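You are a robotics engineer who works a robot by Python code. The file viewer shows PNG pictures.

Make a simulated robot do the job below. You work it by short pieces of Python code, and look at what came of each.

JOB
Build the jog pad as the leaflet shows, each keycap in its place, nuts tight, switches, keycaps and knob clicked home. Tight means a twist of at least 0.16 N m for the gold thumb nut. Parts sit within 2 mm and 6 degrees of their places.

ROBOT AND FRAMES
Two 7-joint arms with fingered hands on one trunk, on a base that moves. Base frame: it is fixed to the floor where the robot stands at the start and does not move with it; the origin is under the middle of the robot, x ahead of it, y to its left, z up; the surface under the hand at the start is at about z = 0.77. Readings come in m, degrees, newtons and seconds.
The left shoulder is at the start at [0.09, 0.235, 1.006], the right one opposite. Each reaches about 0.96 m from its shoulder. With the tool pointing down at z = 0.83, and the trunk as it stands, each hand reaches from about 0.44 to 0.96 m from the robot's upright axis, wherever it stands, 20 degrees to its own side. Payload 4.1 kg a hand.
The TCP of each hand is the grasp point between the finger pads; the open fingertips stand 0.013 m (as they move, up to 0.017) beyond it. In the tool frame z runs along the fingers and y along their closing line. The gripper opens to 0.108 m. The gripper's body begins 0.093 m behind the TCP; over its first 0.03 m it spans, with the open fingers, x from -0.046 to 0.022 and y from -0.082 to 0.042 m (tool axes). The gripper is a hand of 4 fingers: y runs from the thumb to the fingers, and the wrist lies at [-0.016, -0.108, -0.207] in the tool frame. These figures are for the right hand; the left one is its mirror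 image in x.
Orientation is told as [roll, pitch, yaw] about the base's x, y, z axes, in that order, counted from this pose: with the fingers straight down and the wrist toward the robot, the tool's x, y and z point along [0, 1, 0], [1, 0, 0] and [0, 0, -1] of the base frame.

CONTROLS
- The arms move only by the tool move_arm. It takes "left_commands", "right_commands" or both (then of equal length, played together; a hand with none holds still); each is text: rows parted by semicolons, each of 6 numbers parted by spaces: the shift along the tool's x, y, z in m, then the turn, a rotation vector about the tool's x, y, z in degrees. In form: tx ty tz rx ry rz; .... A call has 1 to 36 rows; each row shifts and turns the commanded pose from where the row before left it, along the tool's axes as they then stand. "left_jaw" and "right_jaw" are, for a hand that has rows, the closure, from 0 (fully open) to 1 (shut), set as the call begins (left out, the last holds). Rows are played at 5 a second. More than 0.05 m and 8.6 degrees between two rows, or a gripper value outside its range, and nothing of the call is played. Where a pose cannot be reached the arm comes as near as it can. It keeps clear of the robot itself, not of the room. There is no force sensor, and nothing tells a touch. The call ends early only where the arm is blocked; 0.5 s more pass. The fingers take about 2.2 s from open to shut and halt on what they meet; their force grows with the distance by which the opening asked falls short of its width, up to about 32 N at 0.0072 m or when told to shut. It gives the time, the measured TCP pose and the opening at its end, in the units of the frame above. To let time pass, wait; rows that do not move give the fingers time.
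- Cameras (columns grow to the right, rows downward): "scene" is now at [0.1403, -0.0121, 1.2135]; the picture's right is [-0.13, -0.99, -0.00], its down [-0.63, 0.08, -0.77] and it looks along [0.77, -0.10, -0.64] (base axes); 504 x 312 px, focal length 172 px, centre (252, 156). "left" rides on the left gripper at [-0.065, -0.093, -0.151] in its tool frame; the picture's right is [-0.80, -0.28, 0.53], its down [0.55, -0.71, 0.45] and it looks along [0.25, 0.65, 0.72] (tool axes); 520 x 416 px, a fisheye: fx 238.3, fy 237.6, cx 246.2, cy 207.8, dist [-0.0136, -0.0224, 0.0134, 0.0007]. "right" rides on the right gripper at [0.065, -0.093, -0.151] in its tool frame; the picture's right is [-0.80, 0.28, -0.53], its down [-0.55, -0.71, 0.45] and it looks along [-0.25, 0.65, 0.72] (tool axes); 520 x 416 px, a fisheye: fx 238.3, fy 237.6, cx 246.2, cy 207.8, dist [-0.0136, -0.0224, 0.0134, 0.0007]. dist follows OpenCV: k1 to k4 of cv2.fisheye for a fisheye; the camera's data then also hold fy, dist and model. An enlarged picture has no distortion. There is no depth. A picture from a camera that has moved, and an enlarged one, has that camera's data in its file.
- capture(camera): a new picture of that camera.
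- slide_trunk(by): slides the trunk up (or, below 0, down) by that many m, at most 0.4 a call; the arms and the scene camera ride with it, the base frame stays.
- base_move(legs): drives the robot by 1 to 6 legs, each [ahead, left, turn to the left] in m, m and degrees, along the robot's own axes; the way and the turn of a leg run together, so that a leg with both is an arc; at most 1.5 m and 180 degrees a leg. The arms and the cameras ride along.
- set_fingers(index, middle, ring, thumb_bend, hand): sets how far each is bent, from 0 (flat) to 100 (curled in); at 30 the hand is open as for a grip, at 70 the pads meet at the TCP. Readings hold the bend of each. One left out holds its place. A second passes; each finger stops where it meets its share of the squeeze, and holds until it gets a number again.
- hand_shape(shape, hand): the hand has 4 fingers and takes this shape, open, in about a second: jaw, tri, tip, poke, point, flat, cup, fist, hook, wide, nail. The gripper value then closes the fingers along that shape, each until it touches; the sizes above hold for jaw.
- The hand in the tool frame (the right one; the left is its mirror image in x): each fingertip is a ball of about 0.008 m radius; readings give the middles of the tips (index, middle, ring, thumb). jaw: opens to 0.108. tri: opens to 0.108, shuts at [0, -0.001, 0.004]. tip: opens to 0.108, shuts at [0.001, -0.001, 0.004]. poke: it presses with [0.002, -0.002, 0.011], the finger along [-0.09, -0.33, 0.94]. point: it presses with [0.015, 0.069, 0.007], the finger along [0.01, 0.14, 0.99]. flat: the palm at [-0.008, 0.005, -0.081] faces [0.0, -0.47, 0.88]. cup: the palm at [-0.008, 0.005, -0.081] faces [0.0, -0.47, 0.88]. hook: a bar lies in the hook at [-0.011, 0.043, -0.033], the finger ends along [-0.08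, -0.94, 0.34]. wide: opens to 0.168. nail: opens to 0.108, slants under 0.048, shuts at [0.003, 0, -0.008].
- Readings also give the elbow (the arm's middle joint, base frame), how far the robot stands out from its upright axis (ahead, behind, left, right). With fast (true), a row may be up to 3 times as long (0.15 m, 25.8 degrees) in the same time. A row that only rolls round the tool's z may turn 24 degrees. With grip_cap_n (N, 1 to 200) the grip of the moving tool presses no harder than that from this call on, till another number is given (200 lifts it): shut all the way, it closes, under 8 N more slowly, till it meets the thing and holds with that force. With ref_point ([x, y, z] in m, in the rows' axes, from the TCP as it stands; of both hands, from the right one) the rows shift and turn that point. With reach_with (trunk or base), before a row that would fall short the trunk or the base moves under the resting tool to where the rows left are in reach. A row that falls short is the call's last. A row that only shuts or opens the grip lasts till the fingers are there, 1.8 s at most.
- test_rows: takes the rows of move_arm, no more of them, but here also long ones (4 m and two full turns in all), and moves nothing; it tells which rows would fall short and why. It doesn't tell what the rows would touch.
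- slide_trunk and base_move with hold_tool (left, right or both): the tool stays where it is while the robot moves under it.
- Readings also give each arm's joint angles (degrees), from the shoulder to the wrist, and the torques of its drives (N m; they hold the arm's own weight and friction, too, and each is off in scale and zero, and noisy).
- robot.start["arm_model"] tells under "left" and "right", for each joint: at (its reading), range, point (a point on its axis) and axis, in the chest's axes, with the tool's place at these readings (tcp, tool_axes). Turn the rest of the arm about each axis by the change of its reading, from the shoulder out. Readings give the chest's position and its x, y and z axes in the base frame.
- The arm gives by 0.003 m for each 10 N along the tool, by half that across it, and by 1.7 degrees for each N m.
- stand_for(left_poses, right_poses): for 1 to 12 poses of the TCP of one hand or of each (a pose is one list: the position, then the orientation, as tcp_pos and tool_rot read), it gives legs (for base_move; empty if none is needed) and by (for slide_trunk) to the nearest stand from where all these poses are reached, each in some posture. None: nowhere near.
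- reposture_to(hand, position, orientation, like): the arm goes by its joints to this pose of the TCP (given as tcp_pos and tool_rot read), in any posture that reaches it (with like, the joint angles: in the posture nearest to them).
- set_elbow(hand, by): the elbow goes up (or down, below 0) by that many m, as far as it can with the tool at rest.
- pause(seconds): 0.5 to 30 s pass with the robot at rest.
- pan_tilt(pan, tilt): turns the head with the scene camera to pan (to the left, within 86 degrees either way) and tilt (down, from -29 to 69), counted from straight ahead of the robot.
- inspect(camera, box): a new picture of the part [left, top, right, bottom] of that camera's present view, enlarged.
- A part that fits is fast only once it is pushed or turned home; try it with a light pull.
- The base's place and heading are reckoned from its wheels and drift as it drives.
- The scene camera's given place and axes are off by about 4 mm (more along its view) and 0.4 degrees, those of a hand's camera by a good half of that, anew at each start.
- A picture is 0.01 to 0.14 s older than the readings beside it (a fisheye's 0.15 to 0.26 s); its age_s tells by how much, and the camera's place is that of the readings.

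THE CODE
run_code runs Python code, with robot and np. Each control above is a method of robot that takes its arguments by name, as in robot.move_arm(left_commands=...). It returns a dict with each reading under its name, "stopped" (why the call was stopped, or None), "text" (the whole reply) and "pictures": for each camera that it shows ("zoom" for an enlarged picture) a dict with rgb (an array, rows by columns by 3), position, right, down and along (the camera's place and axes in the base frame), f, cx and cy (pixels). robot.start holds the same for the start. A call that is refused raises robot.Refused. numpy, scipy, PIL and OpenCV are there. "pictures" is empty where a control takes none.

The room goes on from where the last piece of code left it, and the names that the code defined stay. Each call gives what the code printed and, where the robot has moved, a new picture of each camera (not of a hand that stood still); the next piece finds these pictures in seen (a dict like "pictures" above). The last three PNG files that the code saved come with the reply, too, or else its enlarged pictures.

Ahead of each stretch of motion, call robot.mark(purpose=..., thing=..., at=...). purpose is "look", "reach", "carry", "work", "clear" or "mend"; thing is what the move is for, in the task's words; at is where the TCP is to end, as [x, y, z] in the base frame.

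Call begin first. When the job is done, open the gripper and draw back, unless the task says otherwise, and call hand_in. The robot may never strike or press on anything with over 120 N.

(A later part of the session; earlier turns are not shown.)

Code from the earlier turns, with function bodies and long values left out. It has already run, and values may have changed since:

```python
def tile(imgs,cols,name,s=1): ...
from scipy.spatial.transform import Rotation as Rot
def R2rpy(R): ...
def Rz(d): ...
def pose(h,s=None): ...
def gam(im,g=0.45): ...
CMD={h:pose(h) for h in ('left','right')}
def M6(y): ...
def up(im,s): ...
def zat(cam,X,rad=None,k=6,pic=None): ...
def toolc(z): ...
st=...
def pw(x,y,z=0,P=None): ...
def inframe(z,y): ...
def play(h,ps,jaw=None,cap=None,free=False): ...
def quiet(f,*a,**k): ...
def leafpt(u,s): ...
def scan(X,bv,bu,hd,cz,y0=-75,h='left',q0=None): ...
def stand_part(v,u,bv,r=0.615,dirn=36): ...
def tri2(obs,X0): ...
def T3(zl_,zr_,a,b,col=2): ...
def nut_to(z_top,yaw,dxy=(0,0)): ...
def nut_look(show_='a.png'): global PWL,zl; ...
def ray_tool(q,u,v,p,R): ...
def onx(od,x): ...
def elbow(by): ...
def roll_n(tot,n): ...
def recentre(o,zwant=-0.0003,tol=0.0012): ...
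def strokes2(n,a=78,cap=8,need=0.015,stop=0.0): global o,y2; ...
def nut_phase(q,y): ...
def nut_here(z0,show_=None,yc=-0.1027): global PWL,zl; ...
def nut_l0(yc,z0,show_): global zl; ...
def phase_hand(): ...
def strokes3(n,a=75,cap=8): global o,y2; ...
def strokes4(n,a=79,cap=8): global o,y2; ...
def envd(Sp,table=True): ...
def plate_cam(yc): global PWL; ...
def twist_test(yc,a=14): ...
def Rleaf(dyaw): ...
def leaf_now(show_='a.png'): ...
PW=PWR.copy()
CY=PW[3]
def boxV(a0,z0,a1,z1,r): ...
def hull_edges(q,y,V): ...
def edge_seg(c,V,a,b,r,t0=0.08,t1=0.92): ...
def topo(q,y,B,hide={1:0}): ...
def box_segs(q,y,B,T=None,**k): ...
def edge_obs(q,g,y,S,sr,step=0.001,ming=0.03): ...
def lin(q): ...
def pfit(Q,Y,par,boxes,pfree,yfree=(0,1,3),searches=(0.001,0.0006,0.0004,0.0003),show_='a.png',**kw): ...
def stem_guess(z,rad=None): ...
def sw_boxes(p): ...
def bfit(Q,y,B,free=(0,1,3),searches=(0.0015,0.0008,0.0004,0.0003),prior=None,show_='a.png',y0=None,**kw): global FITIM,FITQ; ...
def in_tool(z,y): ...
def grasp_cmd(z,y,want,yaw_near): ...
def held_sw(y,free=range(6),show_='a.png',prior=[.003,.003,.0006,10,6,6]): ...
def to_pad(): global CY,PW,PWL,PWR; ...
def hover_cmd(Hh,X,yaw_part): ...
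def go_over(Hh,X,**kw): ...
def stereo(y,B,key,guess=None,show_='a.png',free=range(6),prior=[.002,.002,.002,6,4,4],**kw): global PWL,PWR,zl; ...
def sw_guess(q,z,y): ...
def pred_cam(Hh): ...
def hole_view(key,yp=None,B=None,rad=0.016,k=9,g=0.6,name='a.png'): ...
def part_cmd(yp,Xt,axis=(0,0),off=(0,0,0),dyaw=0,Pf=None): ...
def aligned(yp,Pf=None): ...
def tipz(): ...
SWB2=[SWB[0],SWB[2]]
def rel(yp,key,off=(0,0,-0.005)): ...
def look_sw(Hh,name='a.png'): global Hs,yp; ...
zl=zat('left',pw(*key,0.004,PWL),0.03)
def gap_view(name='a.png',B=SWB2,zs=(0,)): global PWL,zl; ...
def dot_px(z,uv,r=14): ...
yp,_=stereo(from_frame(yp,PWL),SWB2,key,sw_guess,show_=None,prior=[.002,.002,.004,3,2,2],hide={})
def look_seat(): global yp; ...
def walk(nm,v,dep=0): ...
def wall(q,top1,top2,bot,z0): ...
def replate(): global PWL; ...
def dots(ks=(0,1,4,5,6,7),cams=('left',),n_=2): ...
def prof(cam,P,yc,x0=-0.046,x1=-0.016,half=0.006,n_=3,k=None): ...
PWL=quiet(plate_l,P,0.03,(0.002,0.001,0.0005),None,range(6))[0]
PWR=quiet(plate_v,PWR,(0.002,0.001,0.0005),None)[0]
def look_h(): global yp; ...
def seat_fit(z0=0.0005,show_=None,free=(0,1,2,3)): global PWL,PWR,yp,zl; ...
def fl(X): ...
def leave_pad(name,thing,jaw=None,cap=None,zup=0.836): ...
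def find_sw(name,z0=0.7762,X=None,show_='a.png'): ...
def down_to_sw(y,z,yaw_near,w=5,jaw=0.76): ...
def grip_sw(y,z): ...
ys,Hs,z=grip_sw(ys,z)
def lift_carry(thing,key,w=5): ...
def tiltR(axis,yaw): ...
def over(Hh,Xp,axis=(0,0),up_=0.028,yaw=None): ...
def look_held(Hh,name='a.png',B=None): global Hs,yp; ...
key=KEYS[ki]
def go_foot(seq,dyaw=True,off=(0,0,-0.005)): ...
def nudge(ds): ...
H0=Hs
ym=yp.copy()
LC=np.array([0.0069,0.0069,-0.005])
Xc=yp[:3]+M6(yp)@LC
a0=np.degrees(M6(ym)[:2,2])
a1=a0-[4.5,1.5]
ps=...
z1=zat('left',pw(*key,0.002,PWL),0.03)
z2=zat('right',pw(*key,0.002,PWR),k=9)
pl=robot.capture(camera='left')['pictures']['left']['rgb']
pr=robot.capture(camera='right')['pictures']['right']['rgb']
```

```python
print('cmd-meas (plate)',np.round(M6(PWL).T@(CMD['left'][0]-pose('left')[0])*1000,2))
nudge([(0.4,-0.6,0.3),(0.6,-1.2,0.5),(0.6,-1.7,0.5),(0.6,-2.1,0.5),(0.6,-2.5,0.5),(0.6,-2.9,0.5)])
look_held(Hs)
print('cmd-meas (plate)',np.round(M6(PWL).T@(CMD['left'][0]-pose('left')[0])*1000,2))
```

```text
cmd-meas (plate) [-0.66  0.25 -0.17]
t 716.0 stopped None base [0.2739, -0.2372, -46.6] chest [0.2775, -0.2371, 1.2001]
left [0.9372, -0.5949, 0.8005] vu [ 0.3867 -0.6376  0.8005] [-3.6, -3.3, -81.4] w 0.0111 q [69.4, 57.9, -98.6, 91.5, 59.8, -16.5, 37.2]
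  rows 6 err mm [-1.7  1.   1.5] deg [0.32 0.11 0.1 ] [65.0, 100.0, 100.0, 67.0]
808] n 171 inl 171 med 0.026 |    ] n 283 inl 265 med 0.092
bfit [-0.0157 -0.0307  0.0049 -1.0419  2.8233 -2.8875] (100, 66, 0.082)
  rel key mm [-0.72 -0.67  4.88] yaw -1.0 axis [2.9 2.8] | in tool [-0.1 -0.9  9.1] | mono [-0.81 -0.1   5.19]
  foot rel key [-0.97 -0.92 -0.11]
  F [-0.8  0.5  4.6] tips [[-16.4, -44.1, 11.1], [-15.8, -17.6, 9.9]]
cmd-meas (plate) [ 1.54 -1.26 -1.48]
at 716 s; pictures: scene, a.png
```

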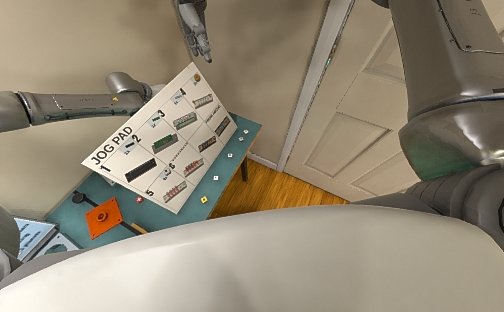

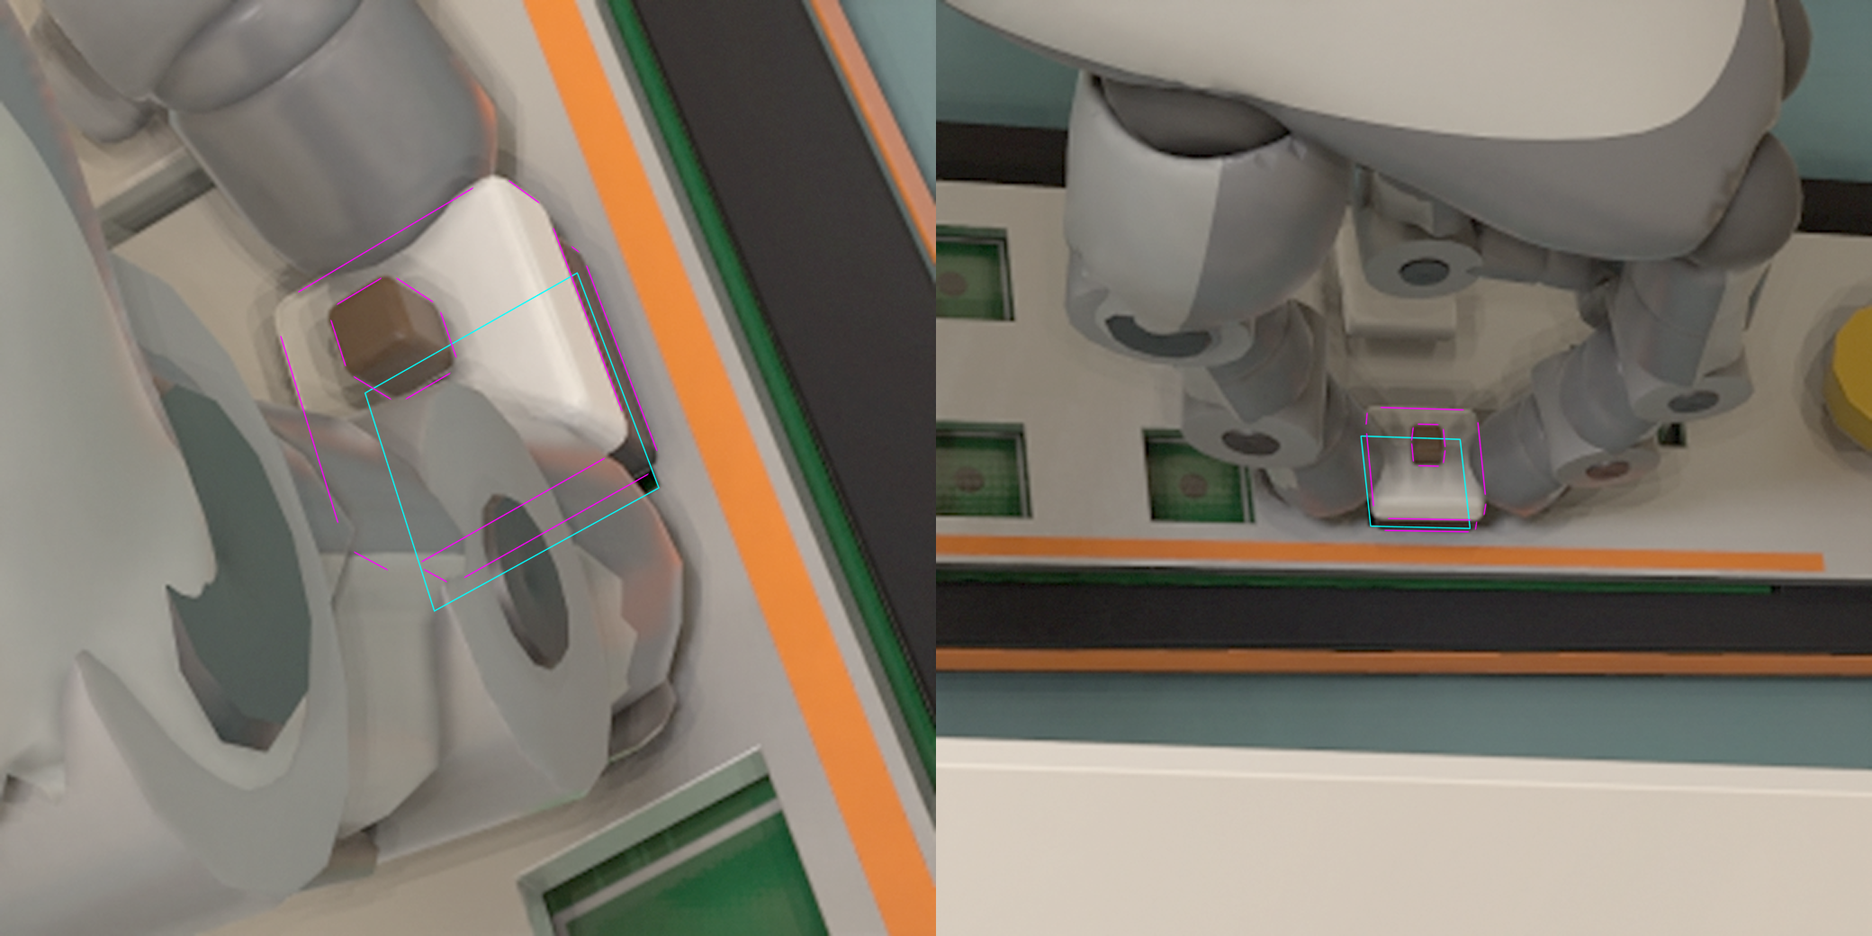

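```python
TL=[]
def tlog(pr=True):
    pt,Rt_=toolc(zl);M=M6(PWL);tp=M.T@(pt-PWL[:3]);TL.append(dict(cmd=CMD['left'][0].copy(),Rc=CMD['left'][1].copy(),tp=tp,Rp=M.T@Rt_,PWL=PWL.copy(),yp=yp.copy(),meas=pose('left')[0],q=np.array(st['left_joint angles'])))
    if pr:
        Mm=Rz(CY);c=Mm.T@(CMD['left'][0]-PW[:3]);print('  tool in plate',np.round(tp*1000,2),'cmd',np.round(c*1000,2),'diff',np.round((tp-c)*1000,2),'PWL',np.round(Mm.T@(PWL[:3]-PW[:3])*1000,2),np.round(PWL[3:],2))
tlog()
nudge([(0.0,0.4,1.5),(0.1,1.4,2.6),(0.1,2.0,3.0),(0.1,2.0,3.0)])
look_held(Hs);tlog()
```

```text
tool in plate [-14.97 -31.06  13.96] cmd [-13.36 -32.1   11.03] diff [-1.61  1.03  2.93] PWL [ 0.67 -0.06 -0.01] [ 8.4  -0.31 -0.18]
t 718.1 stopped None base [0.2739, -0.2372, -46.6] chest [0.2782, -0.2377, 1.2]
left [0.9392, -0.5949, 0.802] vu [ 0.3887 -0.6378  0.802 ] [-3.6, -3.4, -81.4] w 0.0112 q [69.3, 58.4, -98.4, 91.9, 59.5, -16.5, 37.2]
  rows 4 err mm [ 0.5 -1.  -0. ] deg [0.22 0.09 0.1 ] [65.0, 100.0, 100.0, 67.0]
896] n 176 inl 176 med 0.026 |    ] n 287 inl 264 med 0.093
bfit [-0.0147 -0.0295  0.006  -0.607   1.854  -3.1958] (100, 76, 0.061)
  rel key mm [0.34 0.5  6.04] yaw -0.6 axis [1.9 3.2] | in tool [-0.1 -0.9  9.2] | mono [0.25 0.5  6.31]
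  foot rel key [0.17 0.23 1.05]
  F [-0.2  0.5  0.7] tips [[-15.3, -43.0, 12.4], [-14.7, -16.4, 11.1]]
  tool in plate [-13.93 -29.87  15.28] cmd [-13.28 -30.09  14.03] diff [-0.66  0.22  1.26] PWL [ 1.32  0.8  -1.34] [ 8.45 -0.41 -0.09]
at 718 s; pictures: scene, a.png
```

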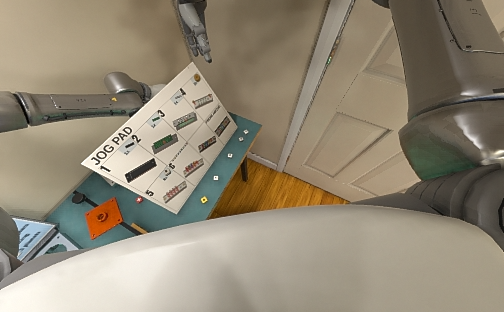

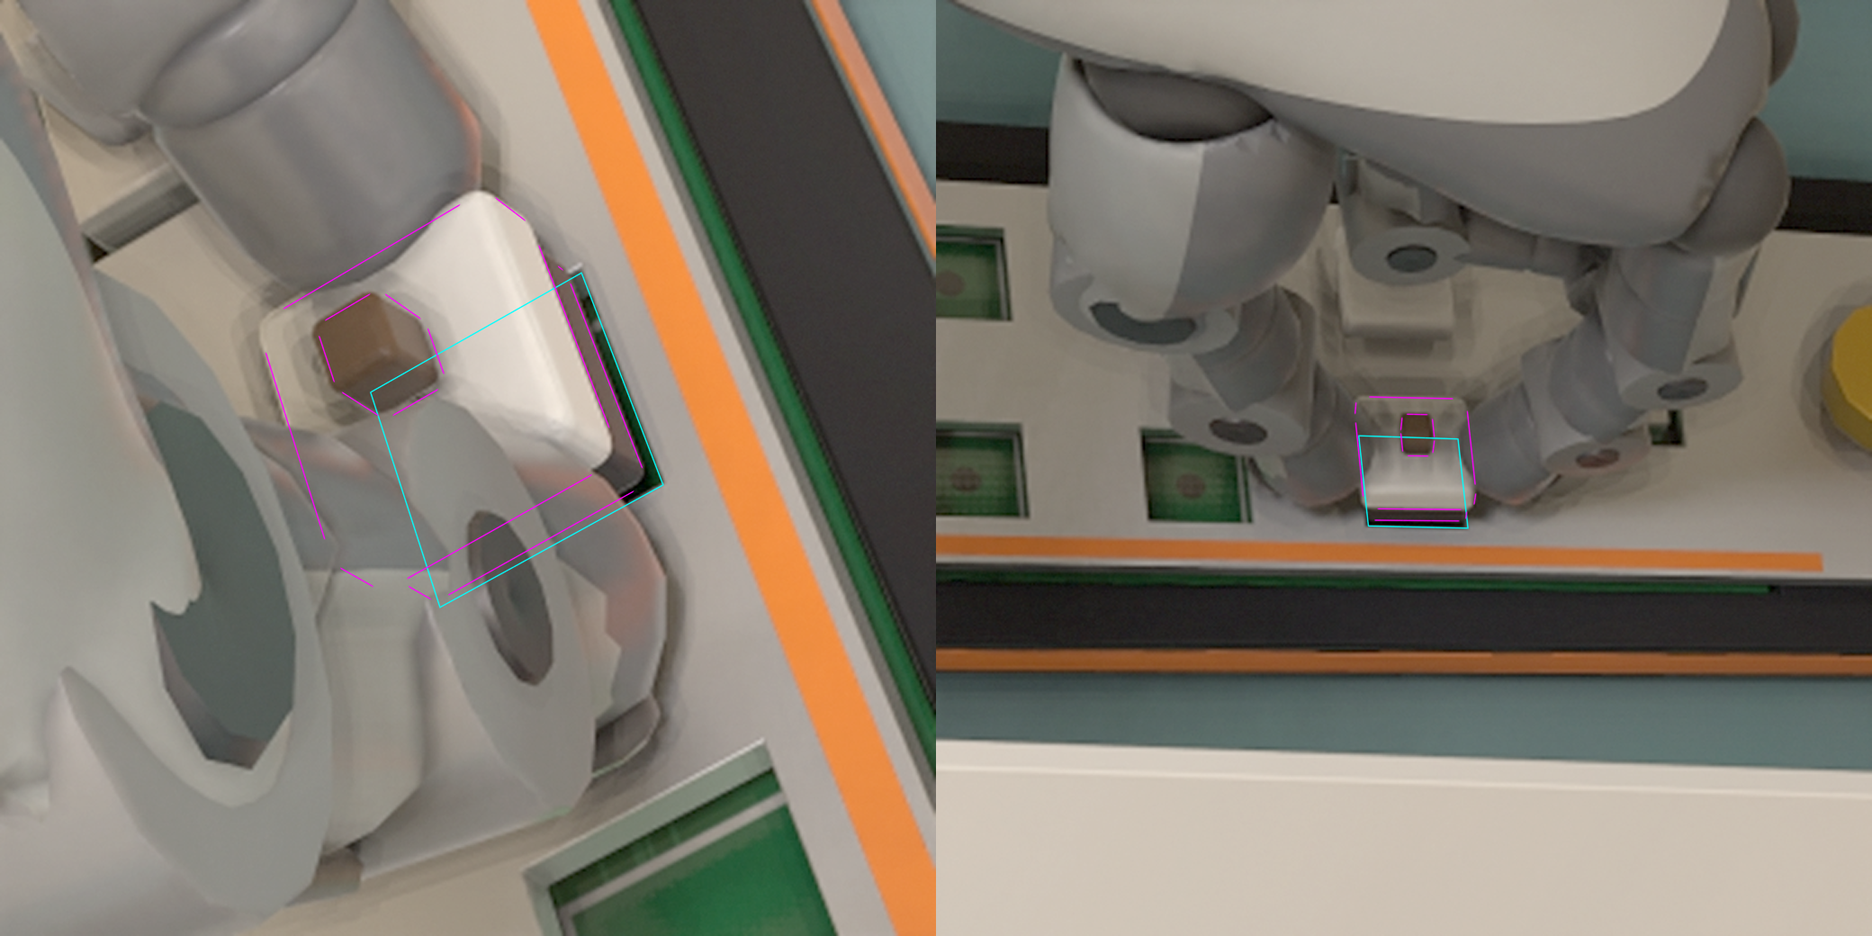

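```python
zl=zat('left',pw(*key,0.008,PWL),k=9);zr=zat('right',pw(*key,0.008,PWR),k=15);Q=[inframe(zl,PWL),inframe(zr,PWR)]
for lean in [(0,0),(2.5,0),(2.5,-3),(0,-3),(5,-3)]:
    y=yp.copy();y[4:]=lean
    y=quiet(bfit,Q,y,SWB2,free=range(6),prior=[.002,.002,.002,5,6,6],searches=(0.001,0.0006,0.0005,0.0004,0.0003),show_='a.png',hide={})[0]
    print(lean,np.round((y[:3]-[*key,0])*1000,2),np.round(y[3:],1),FITQ,np.round((y[:3]+M6(y)@[0,0,-0.005]-[*key,0])*1000,2))
tile(FITIM,2,'a.png',0.9)
```

```text
(0, 0) [0.28 0.56 6.32] [-0.9  2.2 -3.4] (96, 71, 0.041) [0.08 0.26 1.34]
(2.5, 0) [0.28 0.56 6.32] [-0.9  2.3 -3.4] (96, 71, 0.043) [0.08 0.26 1.33]
(2.5, -3) [0.28 0.55 6.32] [-0.9  2.3 -3.4] (96, 72, 0.037) [0.08 0.26 1.33]
(0, -3) [0.28 0.56 6.32] [-0.9  2.2 -3.4] (96, 71, 0.04) [0.08 0.26 1.33]
(5, -3) [0.28 0.56 6.32] [-0.9  2.3 -3.4] (96, 71, 0.041) [0.08 0.26 1.34]
at 718 s; pictures: a.png
```

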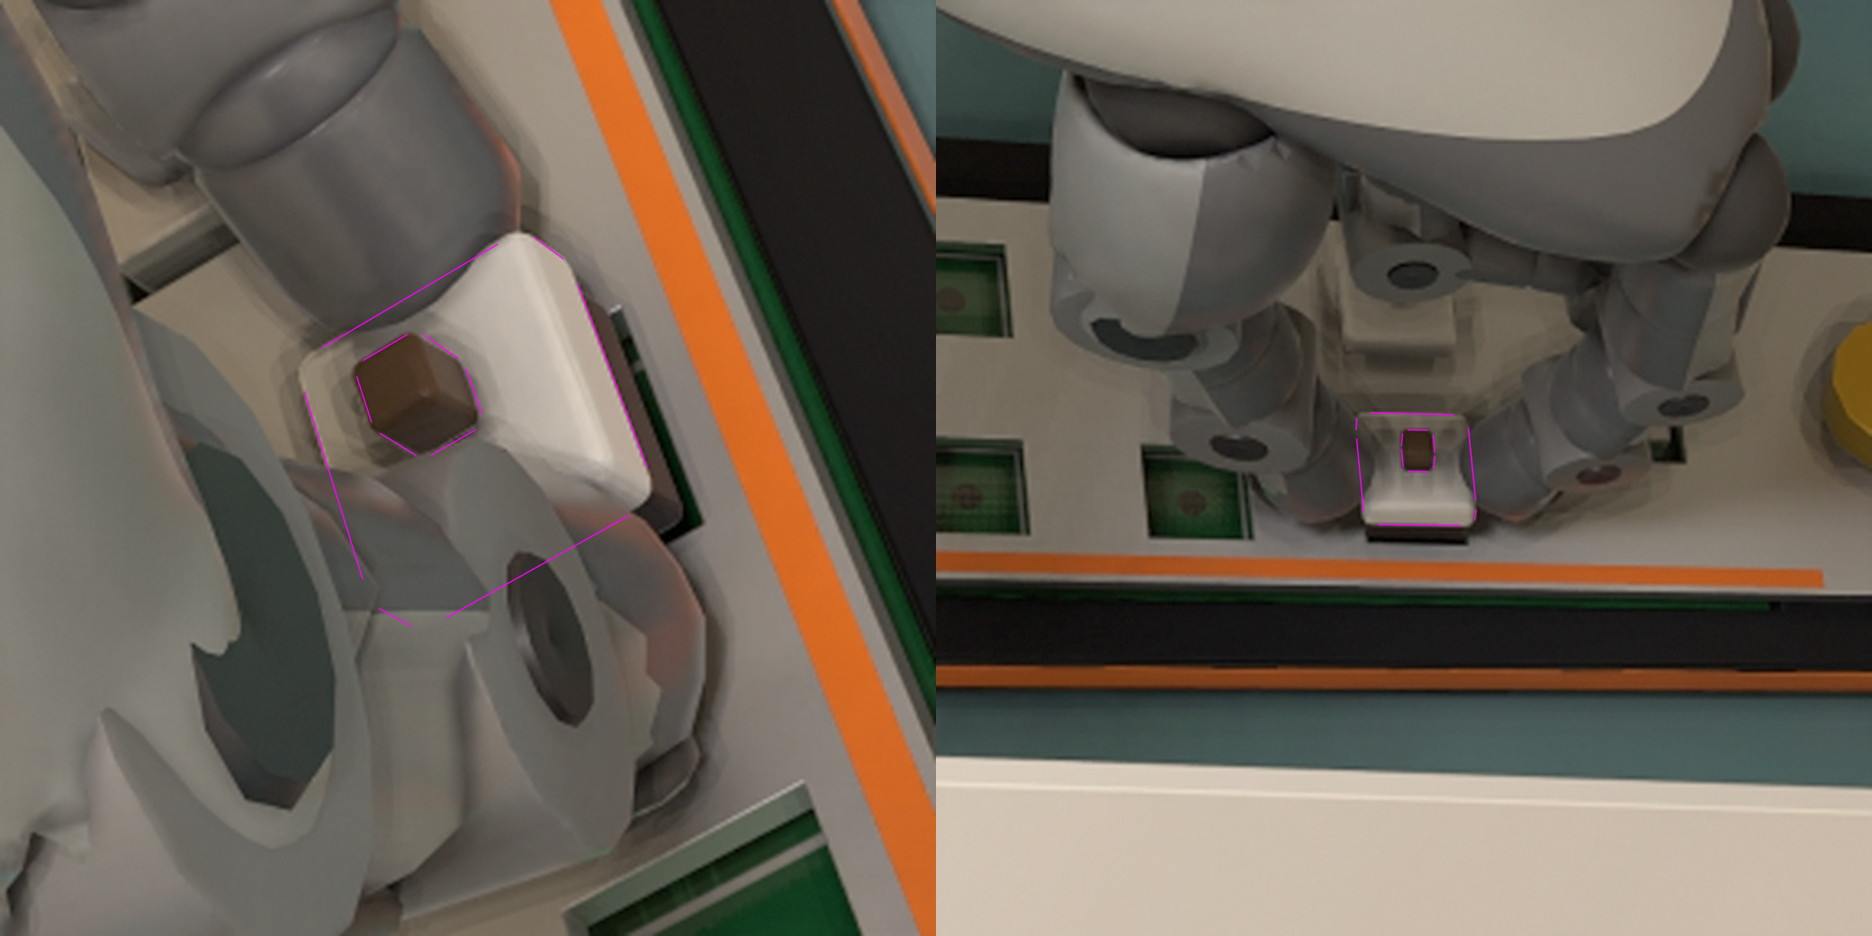

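```python
nudge([(-0.3,-0.5,-0.7),(-0.35,-0.55,-1.4),(-0.15,-0.35,-2.1),(0.1,-0.1,-2.7),(0.1,-0.1,-3.0)])
look_held(Hs);tlog()
```

```text
t 719.6 stopped None base [0.2739, -0.2372, -46.6] chest [0.2779, -0.2376, 1.2001]
left [0.9389, -0.5953, 0.7998] vu [ 0.3884 -0.6382  0.7998] [-3.6, -3.4, -81.4] w 0.0117 q [69.2, 58.1, -98.5, 91.6, 59.7, -16.4, 37.1]
  rows 5 err mm [ 0.1 -1.3  0.8] deg [0.22 0.09 0.1 ] [65.0, 100.0, 100.0, 67.0]
061] n 175 inl 174 med 0.031 |    ] n 287 inl 264 med 0.093
bfit [-0.0146 -0.0302  0.0054 -0.9196  2.5729 -2.6347] (97, 72, 0.052)
  rel key mm [ 0.37 -0.16  5.4 ] yaw -0.9 axis [2.6 2.6] | in tool [-0.3 -1.   8.6] | mono [ 0.45 -0.41  5.12]
  foot rel key [ 0.15 -0.39  0.41]
  F [ 0.1 -0.7  2. ] tips [[-15.9, -45.5, 10.7], [-14.3, -17.0, 9.5]]
  tool in plate [-13.71 -30.69  13.99] cmd [-13.16 -30.19  11.03] diff [-0.55 -0.5   2.96] PWL [ 0.37  0.87 -1.13] [ 8.47 -0.29 -0.11]
at 720 s; pictures: scene, a.png
```

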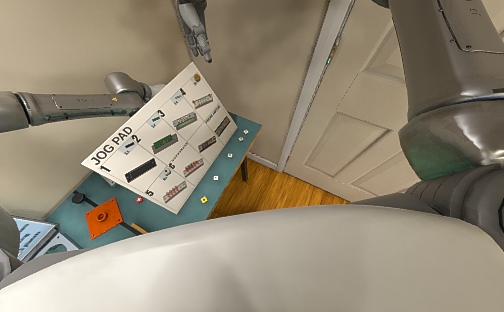

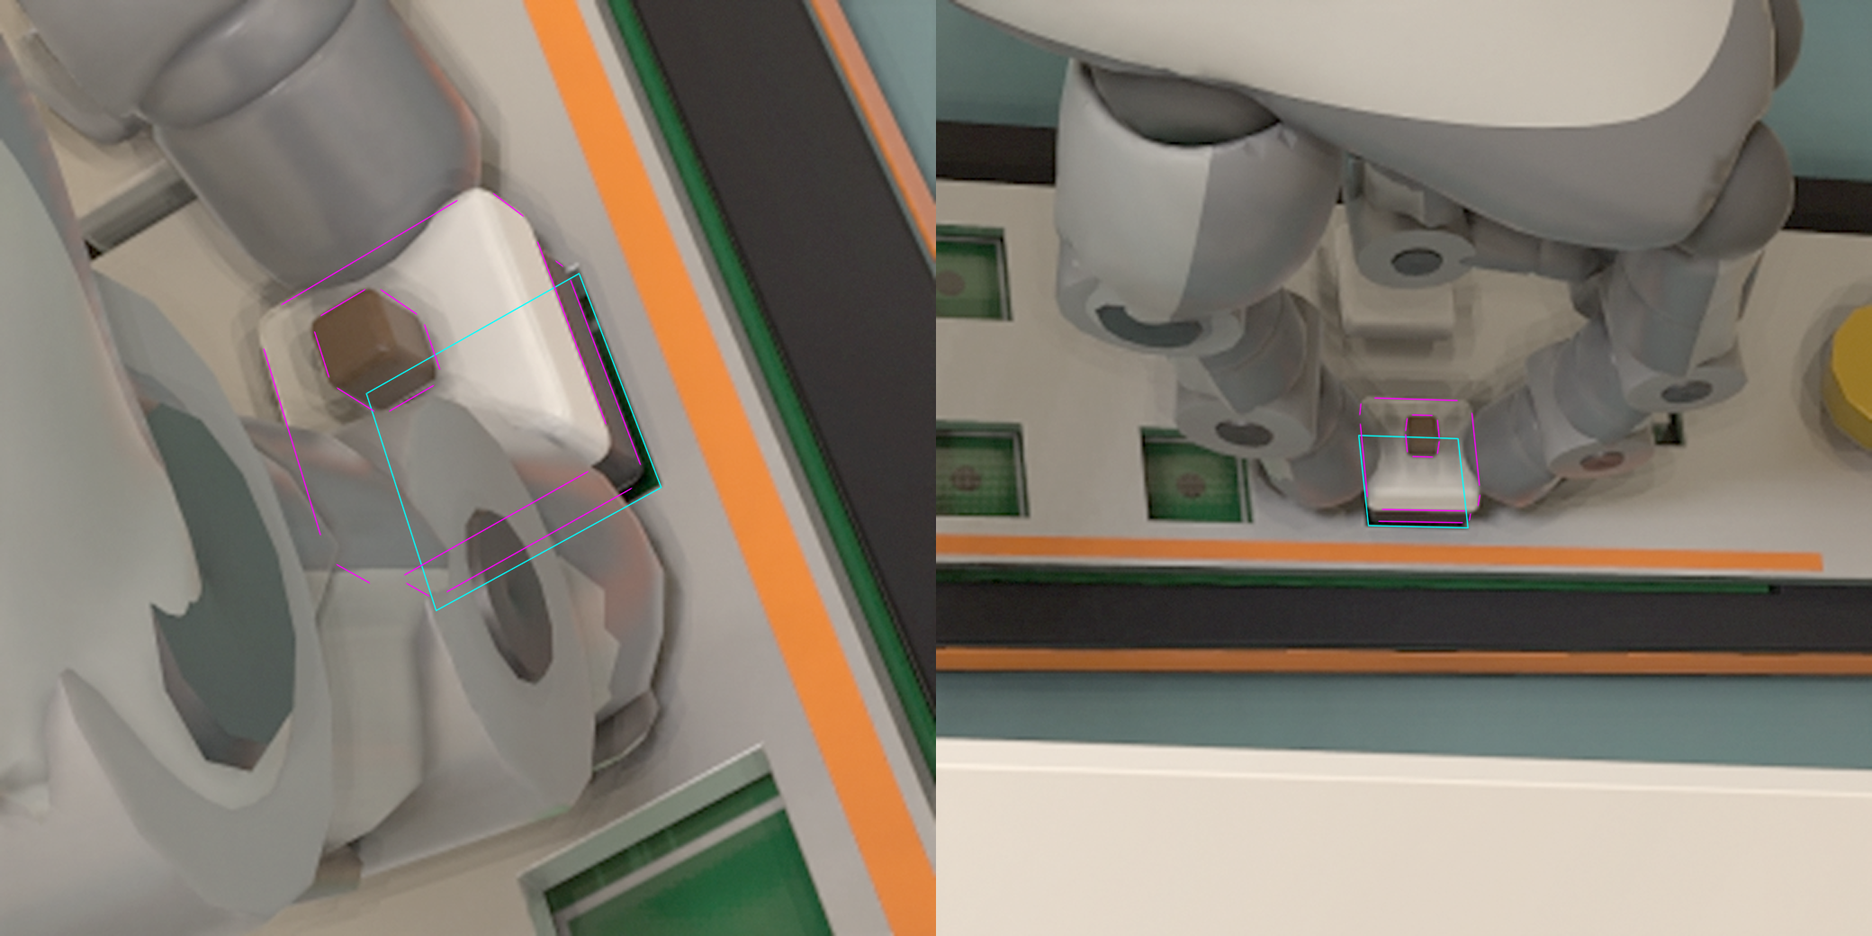

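```python
nudge([(0,0.7,0.2),(0,1.3,0.2),(0,1.8,0.1),(0,2.2,-0.1),(0,1.6,-0.5),(0,1.0,-0.7)])
look_held(Hs);tlog()
```

```text
t 721.3 stopped None base [0.2738, -0.2372, -46.6] chest [0.2775, -0.2373, 1.2001]
left [0.9394, -0.5935, 0.8004] vu [ 0.3891 -0.6365  0.8004] [-3.6, -3.4, -81.3] w 0.0116 q [69.2, 58.2, -98.5, 91.6, 59.8, -16.3, 37.0]
  rows 6 err mm [ 0.7 -0.5  2.1] deg [0.22 0.09 0.2 ] [65.0, 100.0, 100.0, 66.0]
781] n 175 inl 173 med 0.028 |    ] n 288 inl 261 med 0.093
bfit [-0.0146 -0.0293  0.0051 -0.9136  2.7791 -1.9845] (98, 75, 0.062)
  rel key mm [0.39 0.68 5.08] yaw -0.9 axis [2.8 1.9] | in tool [-0.3 -0.6  8.7] | mono [0.25 0.94 5.48]
  foot rel key [0.14 0.51 0.08]
  F [-0.3 -1.2  3.8] tips [[-15.9, -44.3, 10.4], [-13.8, -16.4, 9.8]]
  tool in plate [-13.71 -29.46  13.74] cmd [-13.15 -29.19  10.33] diff [-0.56 -0.26  3.42] PWL [ 1.2   1.48 -0.88] [ 8.43 -0.5  -0.08]
at 721 s; pictures: scene, a.png
```

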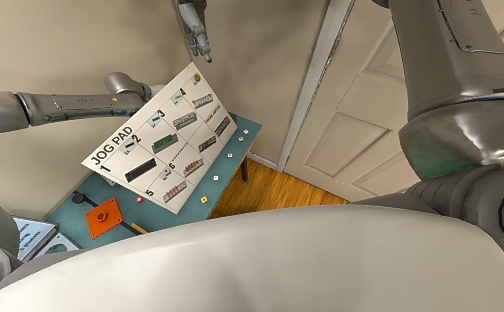

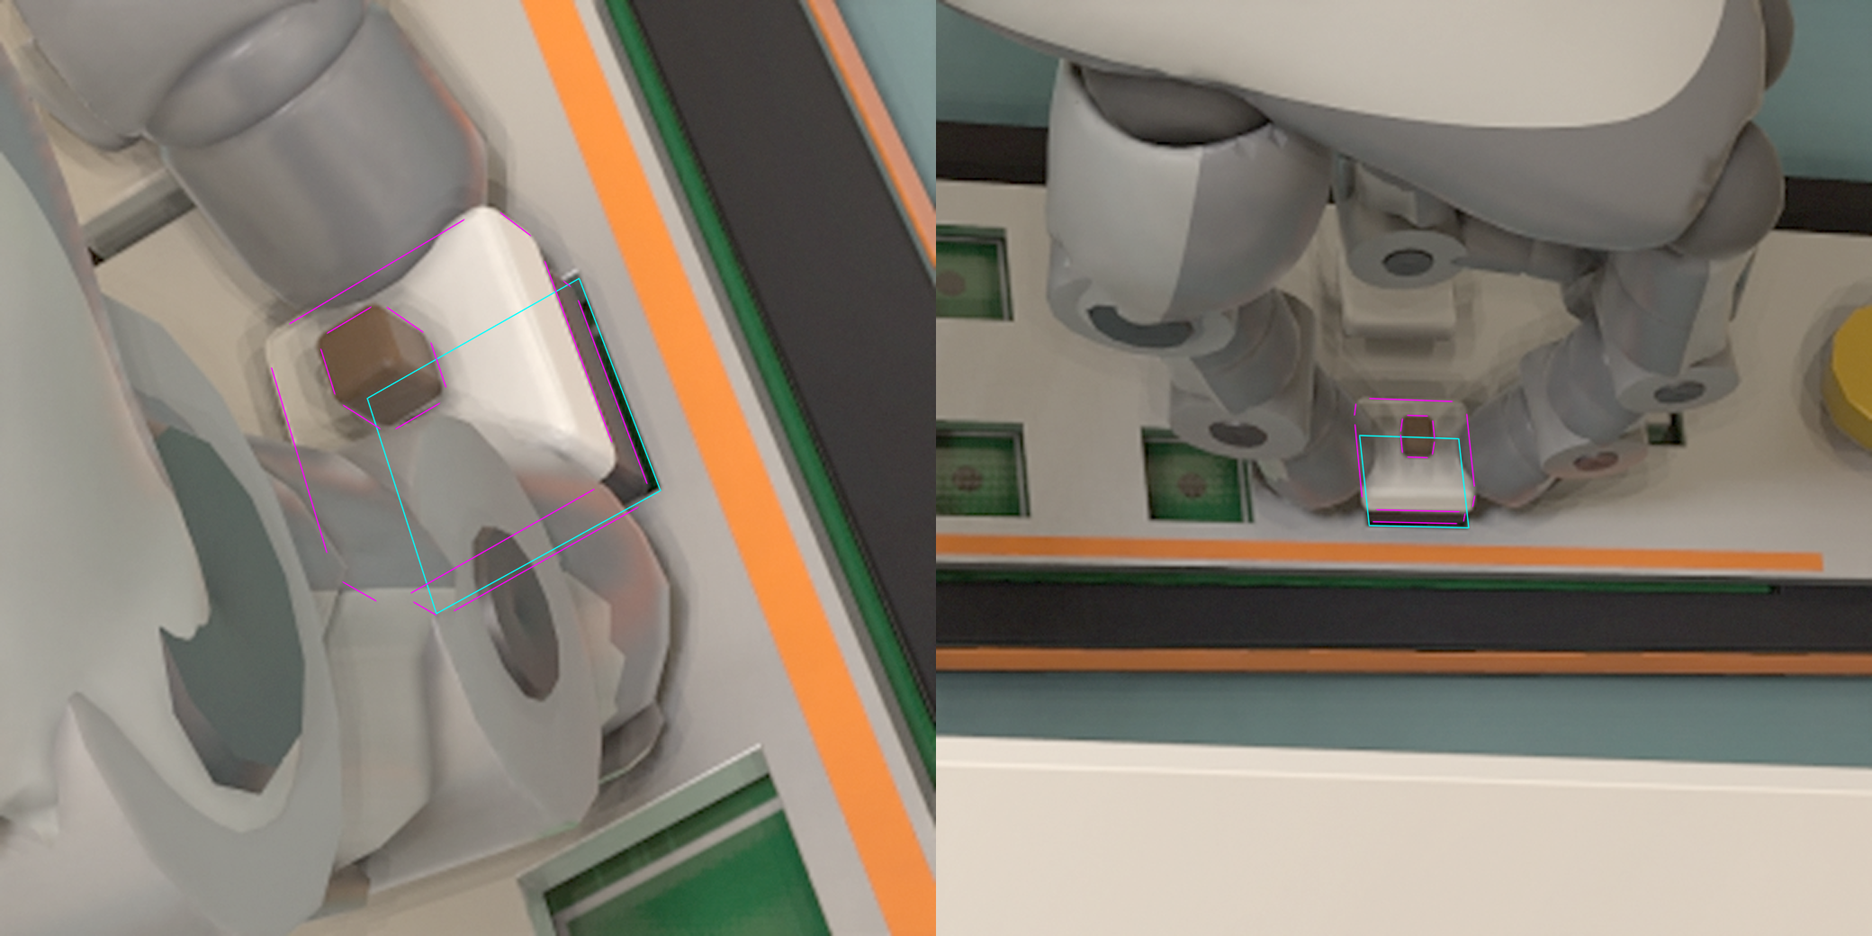

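```python
t=TL[1];Mm=Rz(CY)
Xf=t['cmd']+Mm@(t['yp'][:3]+M6(t['yp'])@[0,0,-0.005]-t['tp'])
dR=Rz(0.8)@tiltR((-1.0,-3.2),CY)
pt_=Xf+dR@(t['cmd']-Xf)+Mm@np.array([-0.1,-0.25,-0.3])/1000;Rn=dR@t['Rc']
p0,R0=CMD['left'];rv=Rot.from_matrix(Rn@R0.T).as_rotvec()
print(np.round(Mm.T@(pt_-p0)*1000,2),R2rpy(Rn))
ps=[(p0+(pt_-p0)*np.array([a,a,b]),Rot.from_rotvec(rv*a).as_matrix()@R0) for a,b in ((0.3,0.6),(0.7,0.95),(1,1),(1,1))]
play('left',ps)
look_held(Hs);tlog()
```

```text
[-0.46 -1.93  3.39] [ -2.542   -0.4386 -80.7429]
t 722.6 stopped None base [0.2739, -0.2372, -46.6] chest [0.2782, -0.2373, 1.1996]
left [0.9397, -0.5956, 0.8023] vu [ 0.3891 -0.6386  0.8023] [-2.5, -0.5, -80.6] w 0.0113 q [71.3, 57.2, -99.9, 91.5, 61.4, -19.8, 37.4]
  rows 4 err mm [ 1.2 -0.6  0.6] deg [-0.05 -0.05  0.14] [65.0, 100.0, 100.0, 67.0]
198 ] n 172 inl 172 med 0.02 |    ] n 284 inl 268 med 0.089
bfit [-0.0147 -0.0309  0.0058 -0.092   1.5542 -0.0043] (99, 80, 0.039)
  rel key mm [ 0.34 -0.86  5.82] yaw -0.1 axis [1.6 0. ] | in tool [-0.2 -0.8  8.8] | mono [ 0.25 -0.75  6.02]
  foot rel key [ 0.21 -0.86  0.82]
  F [ 0.2  0.  -0.6] tips [[-15.9, -46.2, 10.5], [-14.5, -17.3, 11.4]]
  tool in plate [-13.99 -31.56  14.61] cmd [-13.61 -31.12  13.71] diff [-0.37 -0.44  0.89] PWL [ 1.43 -0.33  0.13] [ 8.52 -0.31 -0.2 ]
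at 723 s; pictures: scene, a.png
```

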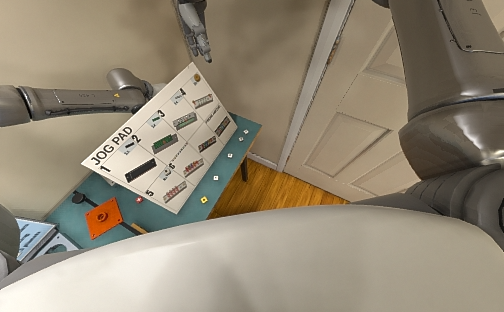

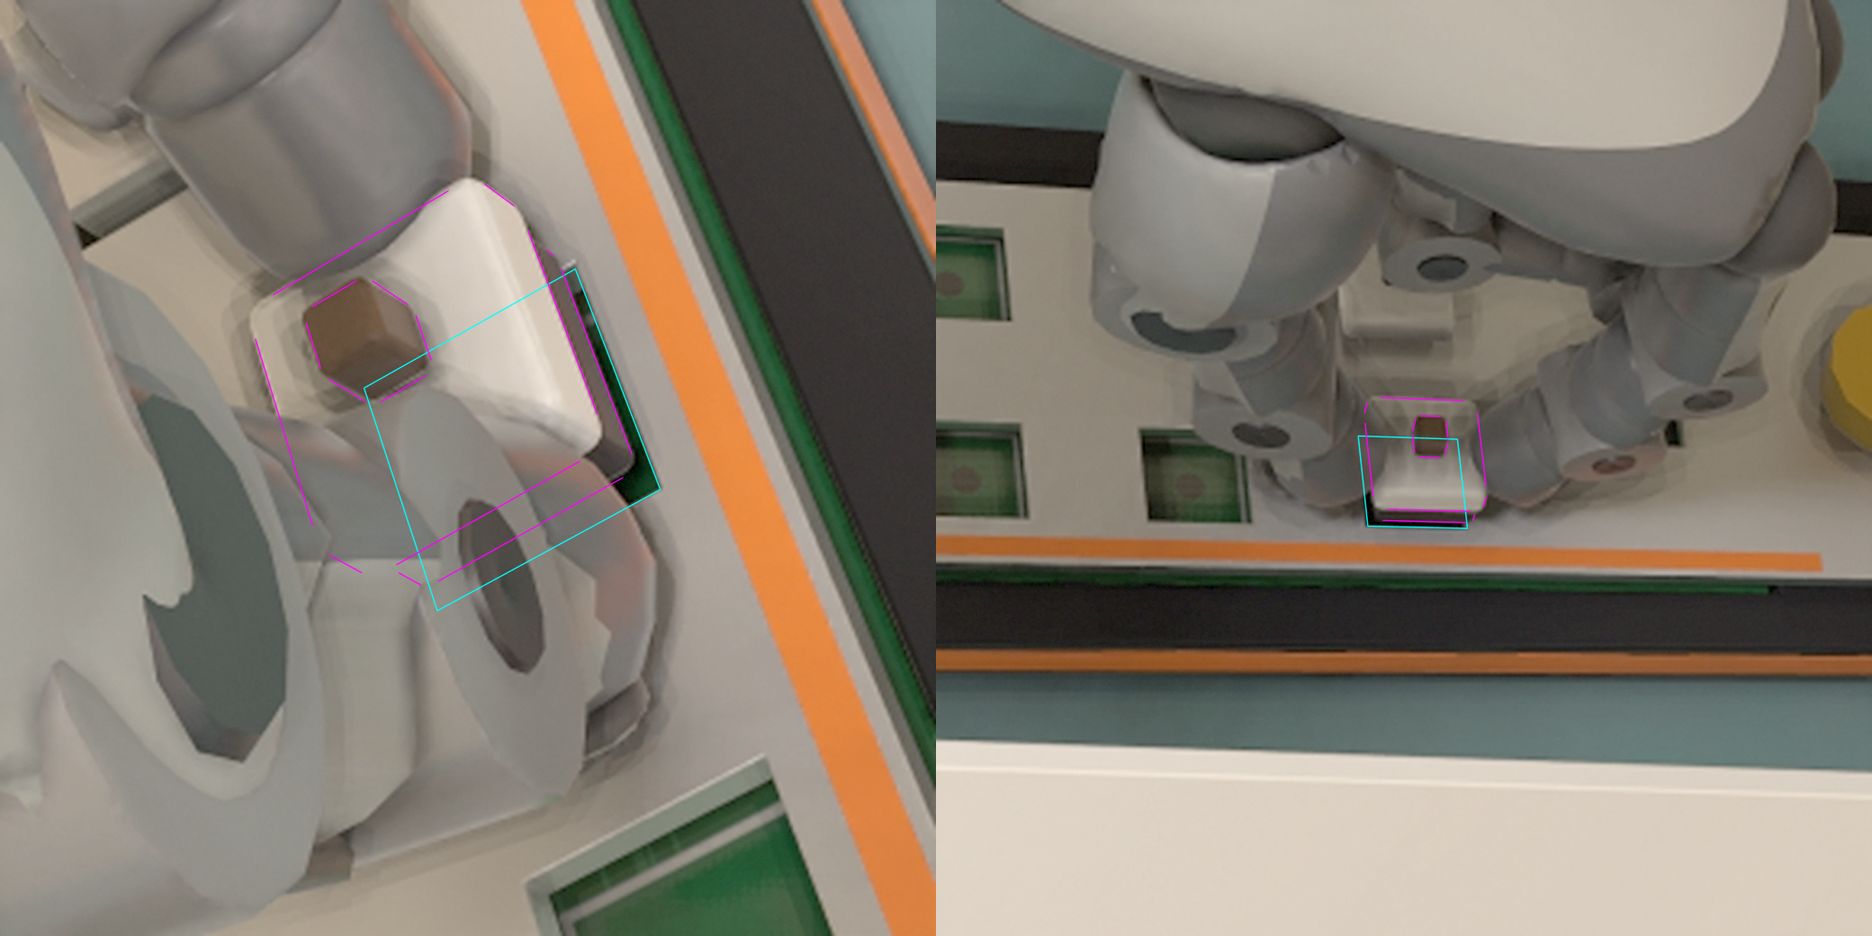

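```python
nudge([(-0.2,0.4,0),(-0.35,0.7,0),(-0.35,0.7,0)])
look_held(Hs);tlog()
```

```text
t 723.7 stopped None base [0.2739, -0.2372, -46.6] chest [0.2781, -0.2374, 1.1996]
left [0.9389, -0.5942, 0.8014] vu [ 0.3885 -0.6371  0.8014] [-2.5, -0.5, -80.6] w 0.0113 q [71.2, 57.3, -99.8, 91.7, 61.2, -19.8, 37.5]
  rows 3 err mm [ 0.8  0.2 -0.3] deg [-0.05 -0.05  0.14] [65.0, 100.0, 100.0, 67.0]
1013] n 172 inl 172 med 0.03 |    ] n 292 inl 261 med 0.087
bfit [-0.0143 -0.0304  0.0056 -0.2199  0.8424 -0.2439] (98, 73, 0.091)
  rel key mm [ 0.71 -0.37  5.56] yaw -0.2 axis [0.8 0.2] | in tool [-0.  -0.5  9.3] | mono [ 0.46 -0.04  6.31]
  foot rel key [ 0.64 -0.39  0.56]
  F [-0.5  0.2  0.5] tips [[-15.7, -45.5, 10.8], [-14.3, -16.6, 11.7]]
  tool in plate [-13.75 -30.84  14.9 ] cmd [-13.97 -30.42  13.71] diff [ 0.21 -0.42  1.19] PWL [ 0.36 -0.83 -0.33] [ 8.31 -0.44 -0.1 ]
at 724 s; pictures: scene, a.png
```

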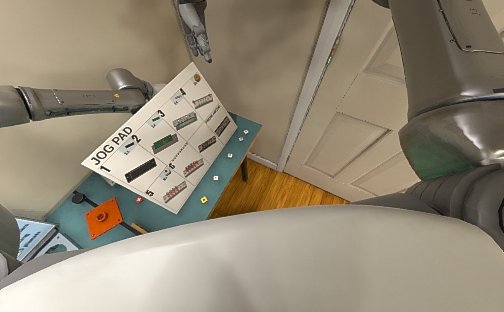

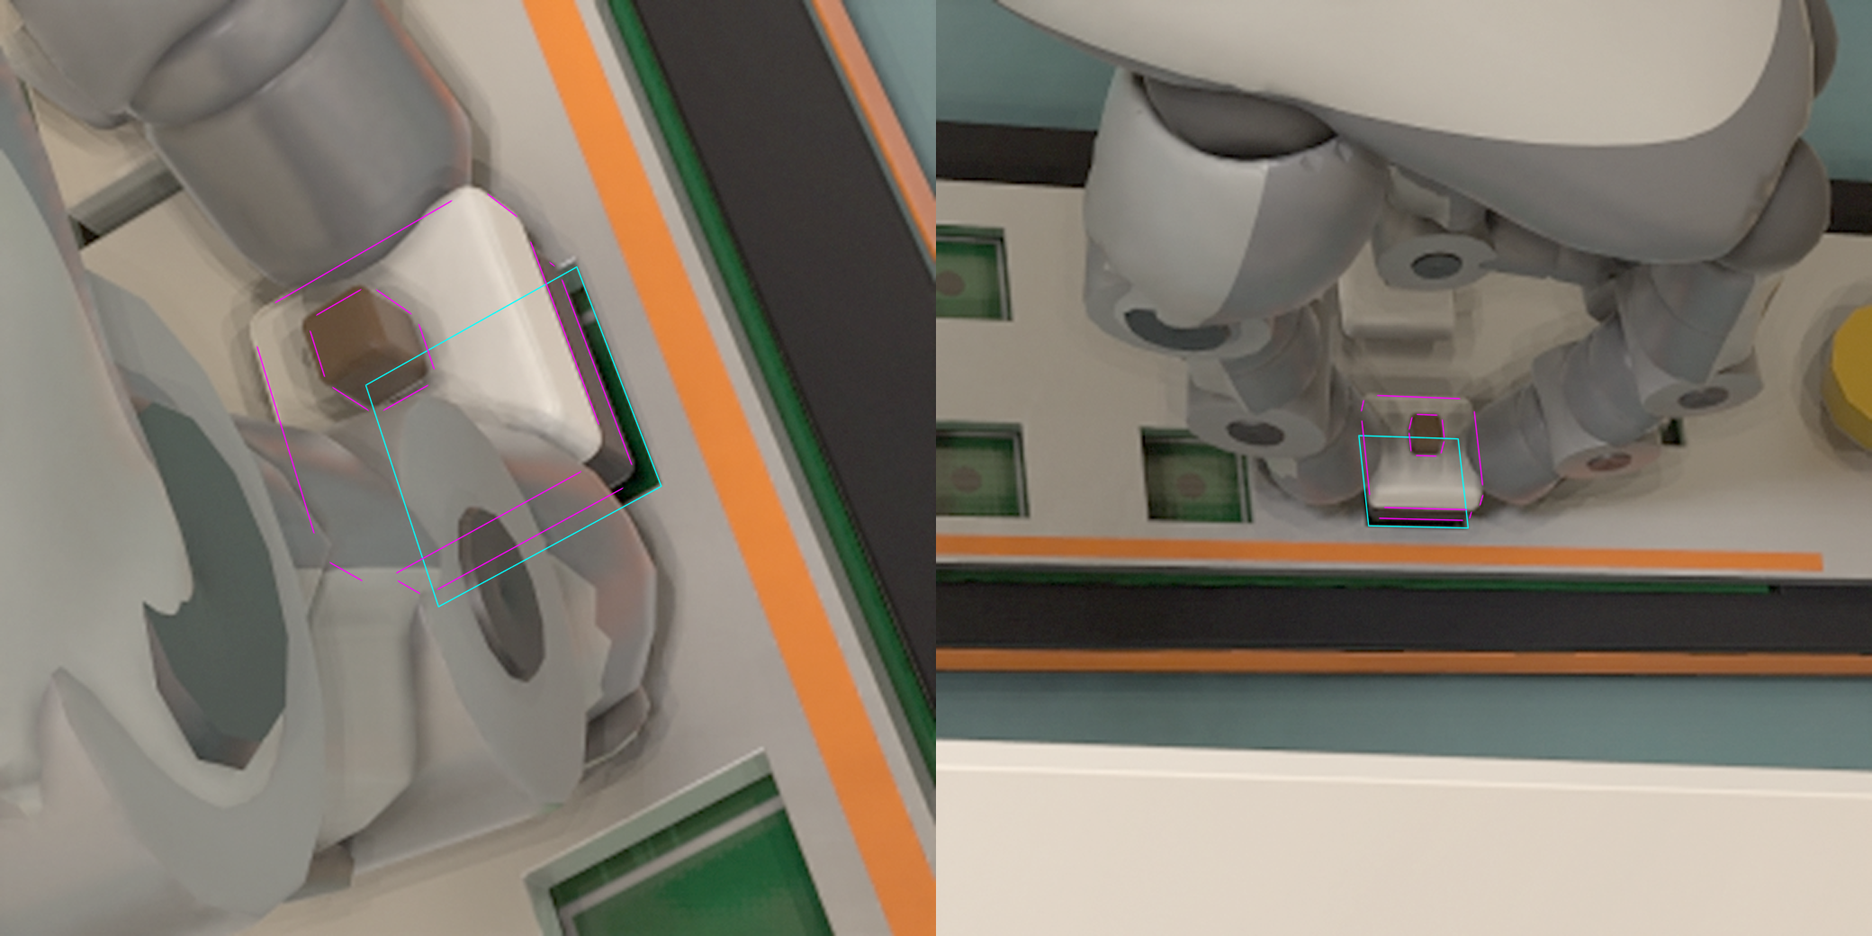

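```python
import time
t0=time.time()
for i in range(5):
    o=quiet(look_held,Hs)[1];pt,Rt_=toolc(zl);tp=M6(PWL).T@(pt-PWL[:3])
    print(np.round((yp[:3]+M6(yp)@[0,0,-0.005]-[*key,0])*1000,2),np.round(yp[3:],1),'in tool',np.round(Hs[0]*1000,2),'tool',np.round(tp*1000,2),'PWL',np.round(PWL[3:],2),np.round(PWR[:3]*1000,2),FITQ)
print(time.time()-t0)
ql,qr=inframe(zl,PWL),inframe(zat('right',pw(*key,0.004,PWR),k=9),PWR);print(ql['position']-[*key,0],qr['position']-[*key,0])
```

```text
[ 0.64 -0.41  0.54] [-0.3  0.9 -0.3] in tool [-0.04 -0.52  9.37] tool [-13.75 -30.84  14.9 ] PWL [ 8.3  -0.44 -0.1 ] [ 947.53 -562.72  787.67] (97, 73, 0.096)
[ 0.64 -0.41  0.58] [-0.3  0.8 -0.3] in tool [-0.05 -0.53  9.33] tool [-13.75 -30.84  14.9 ] PWL [ 8.3  -0.44 -0.1 ] [ 947.52 -562.72  787.68] (97, 72, 0.097)
[ 0.63 -0.39  0.6 ] [-0.3  0.8 -0.3] in tool [-0.05 -0.54  9.31] tool [-13.75 -30.84  14.9 ] PWL [ 8.3  -0.45 -0.1 ] [ 947.52 -562.72  787.69] (98, 70, 0.099)
[ 0.64 -0.4   0.59] [-0.3  0.8 -0.3] in tool [-0.05 -0.53  9.32] tool [-13.75 -30.84  14.9 ] PWL [ 8.31 -0.44 -0.1 ] [ 947.52 -562.72  787.69] (97, 71, 0.093)
[ 0.64 -0.42  0.59] [-0.4  0.8 -0.4] in tool [-0.05 -0.52  9.33] tool [-13.75 -30.84  14.9 ] PWL [ 8.31 -0.44 -0.1 ] [ 947.53 -562.72  787.67] (97, 70, 0.101)
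134.42679166793823
[-0.0554  0.0919  0.1662] [-0.2297  0.0779  0.503 ]
at 724 s; pictures: a.png
```

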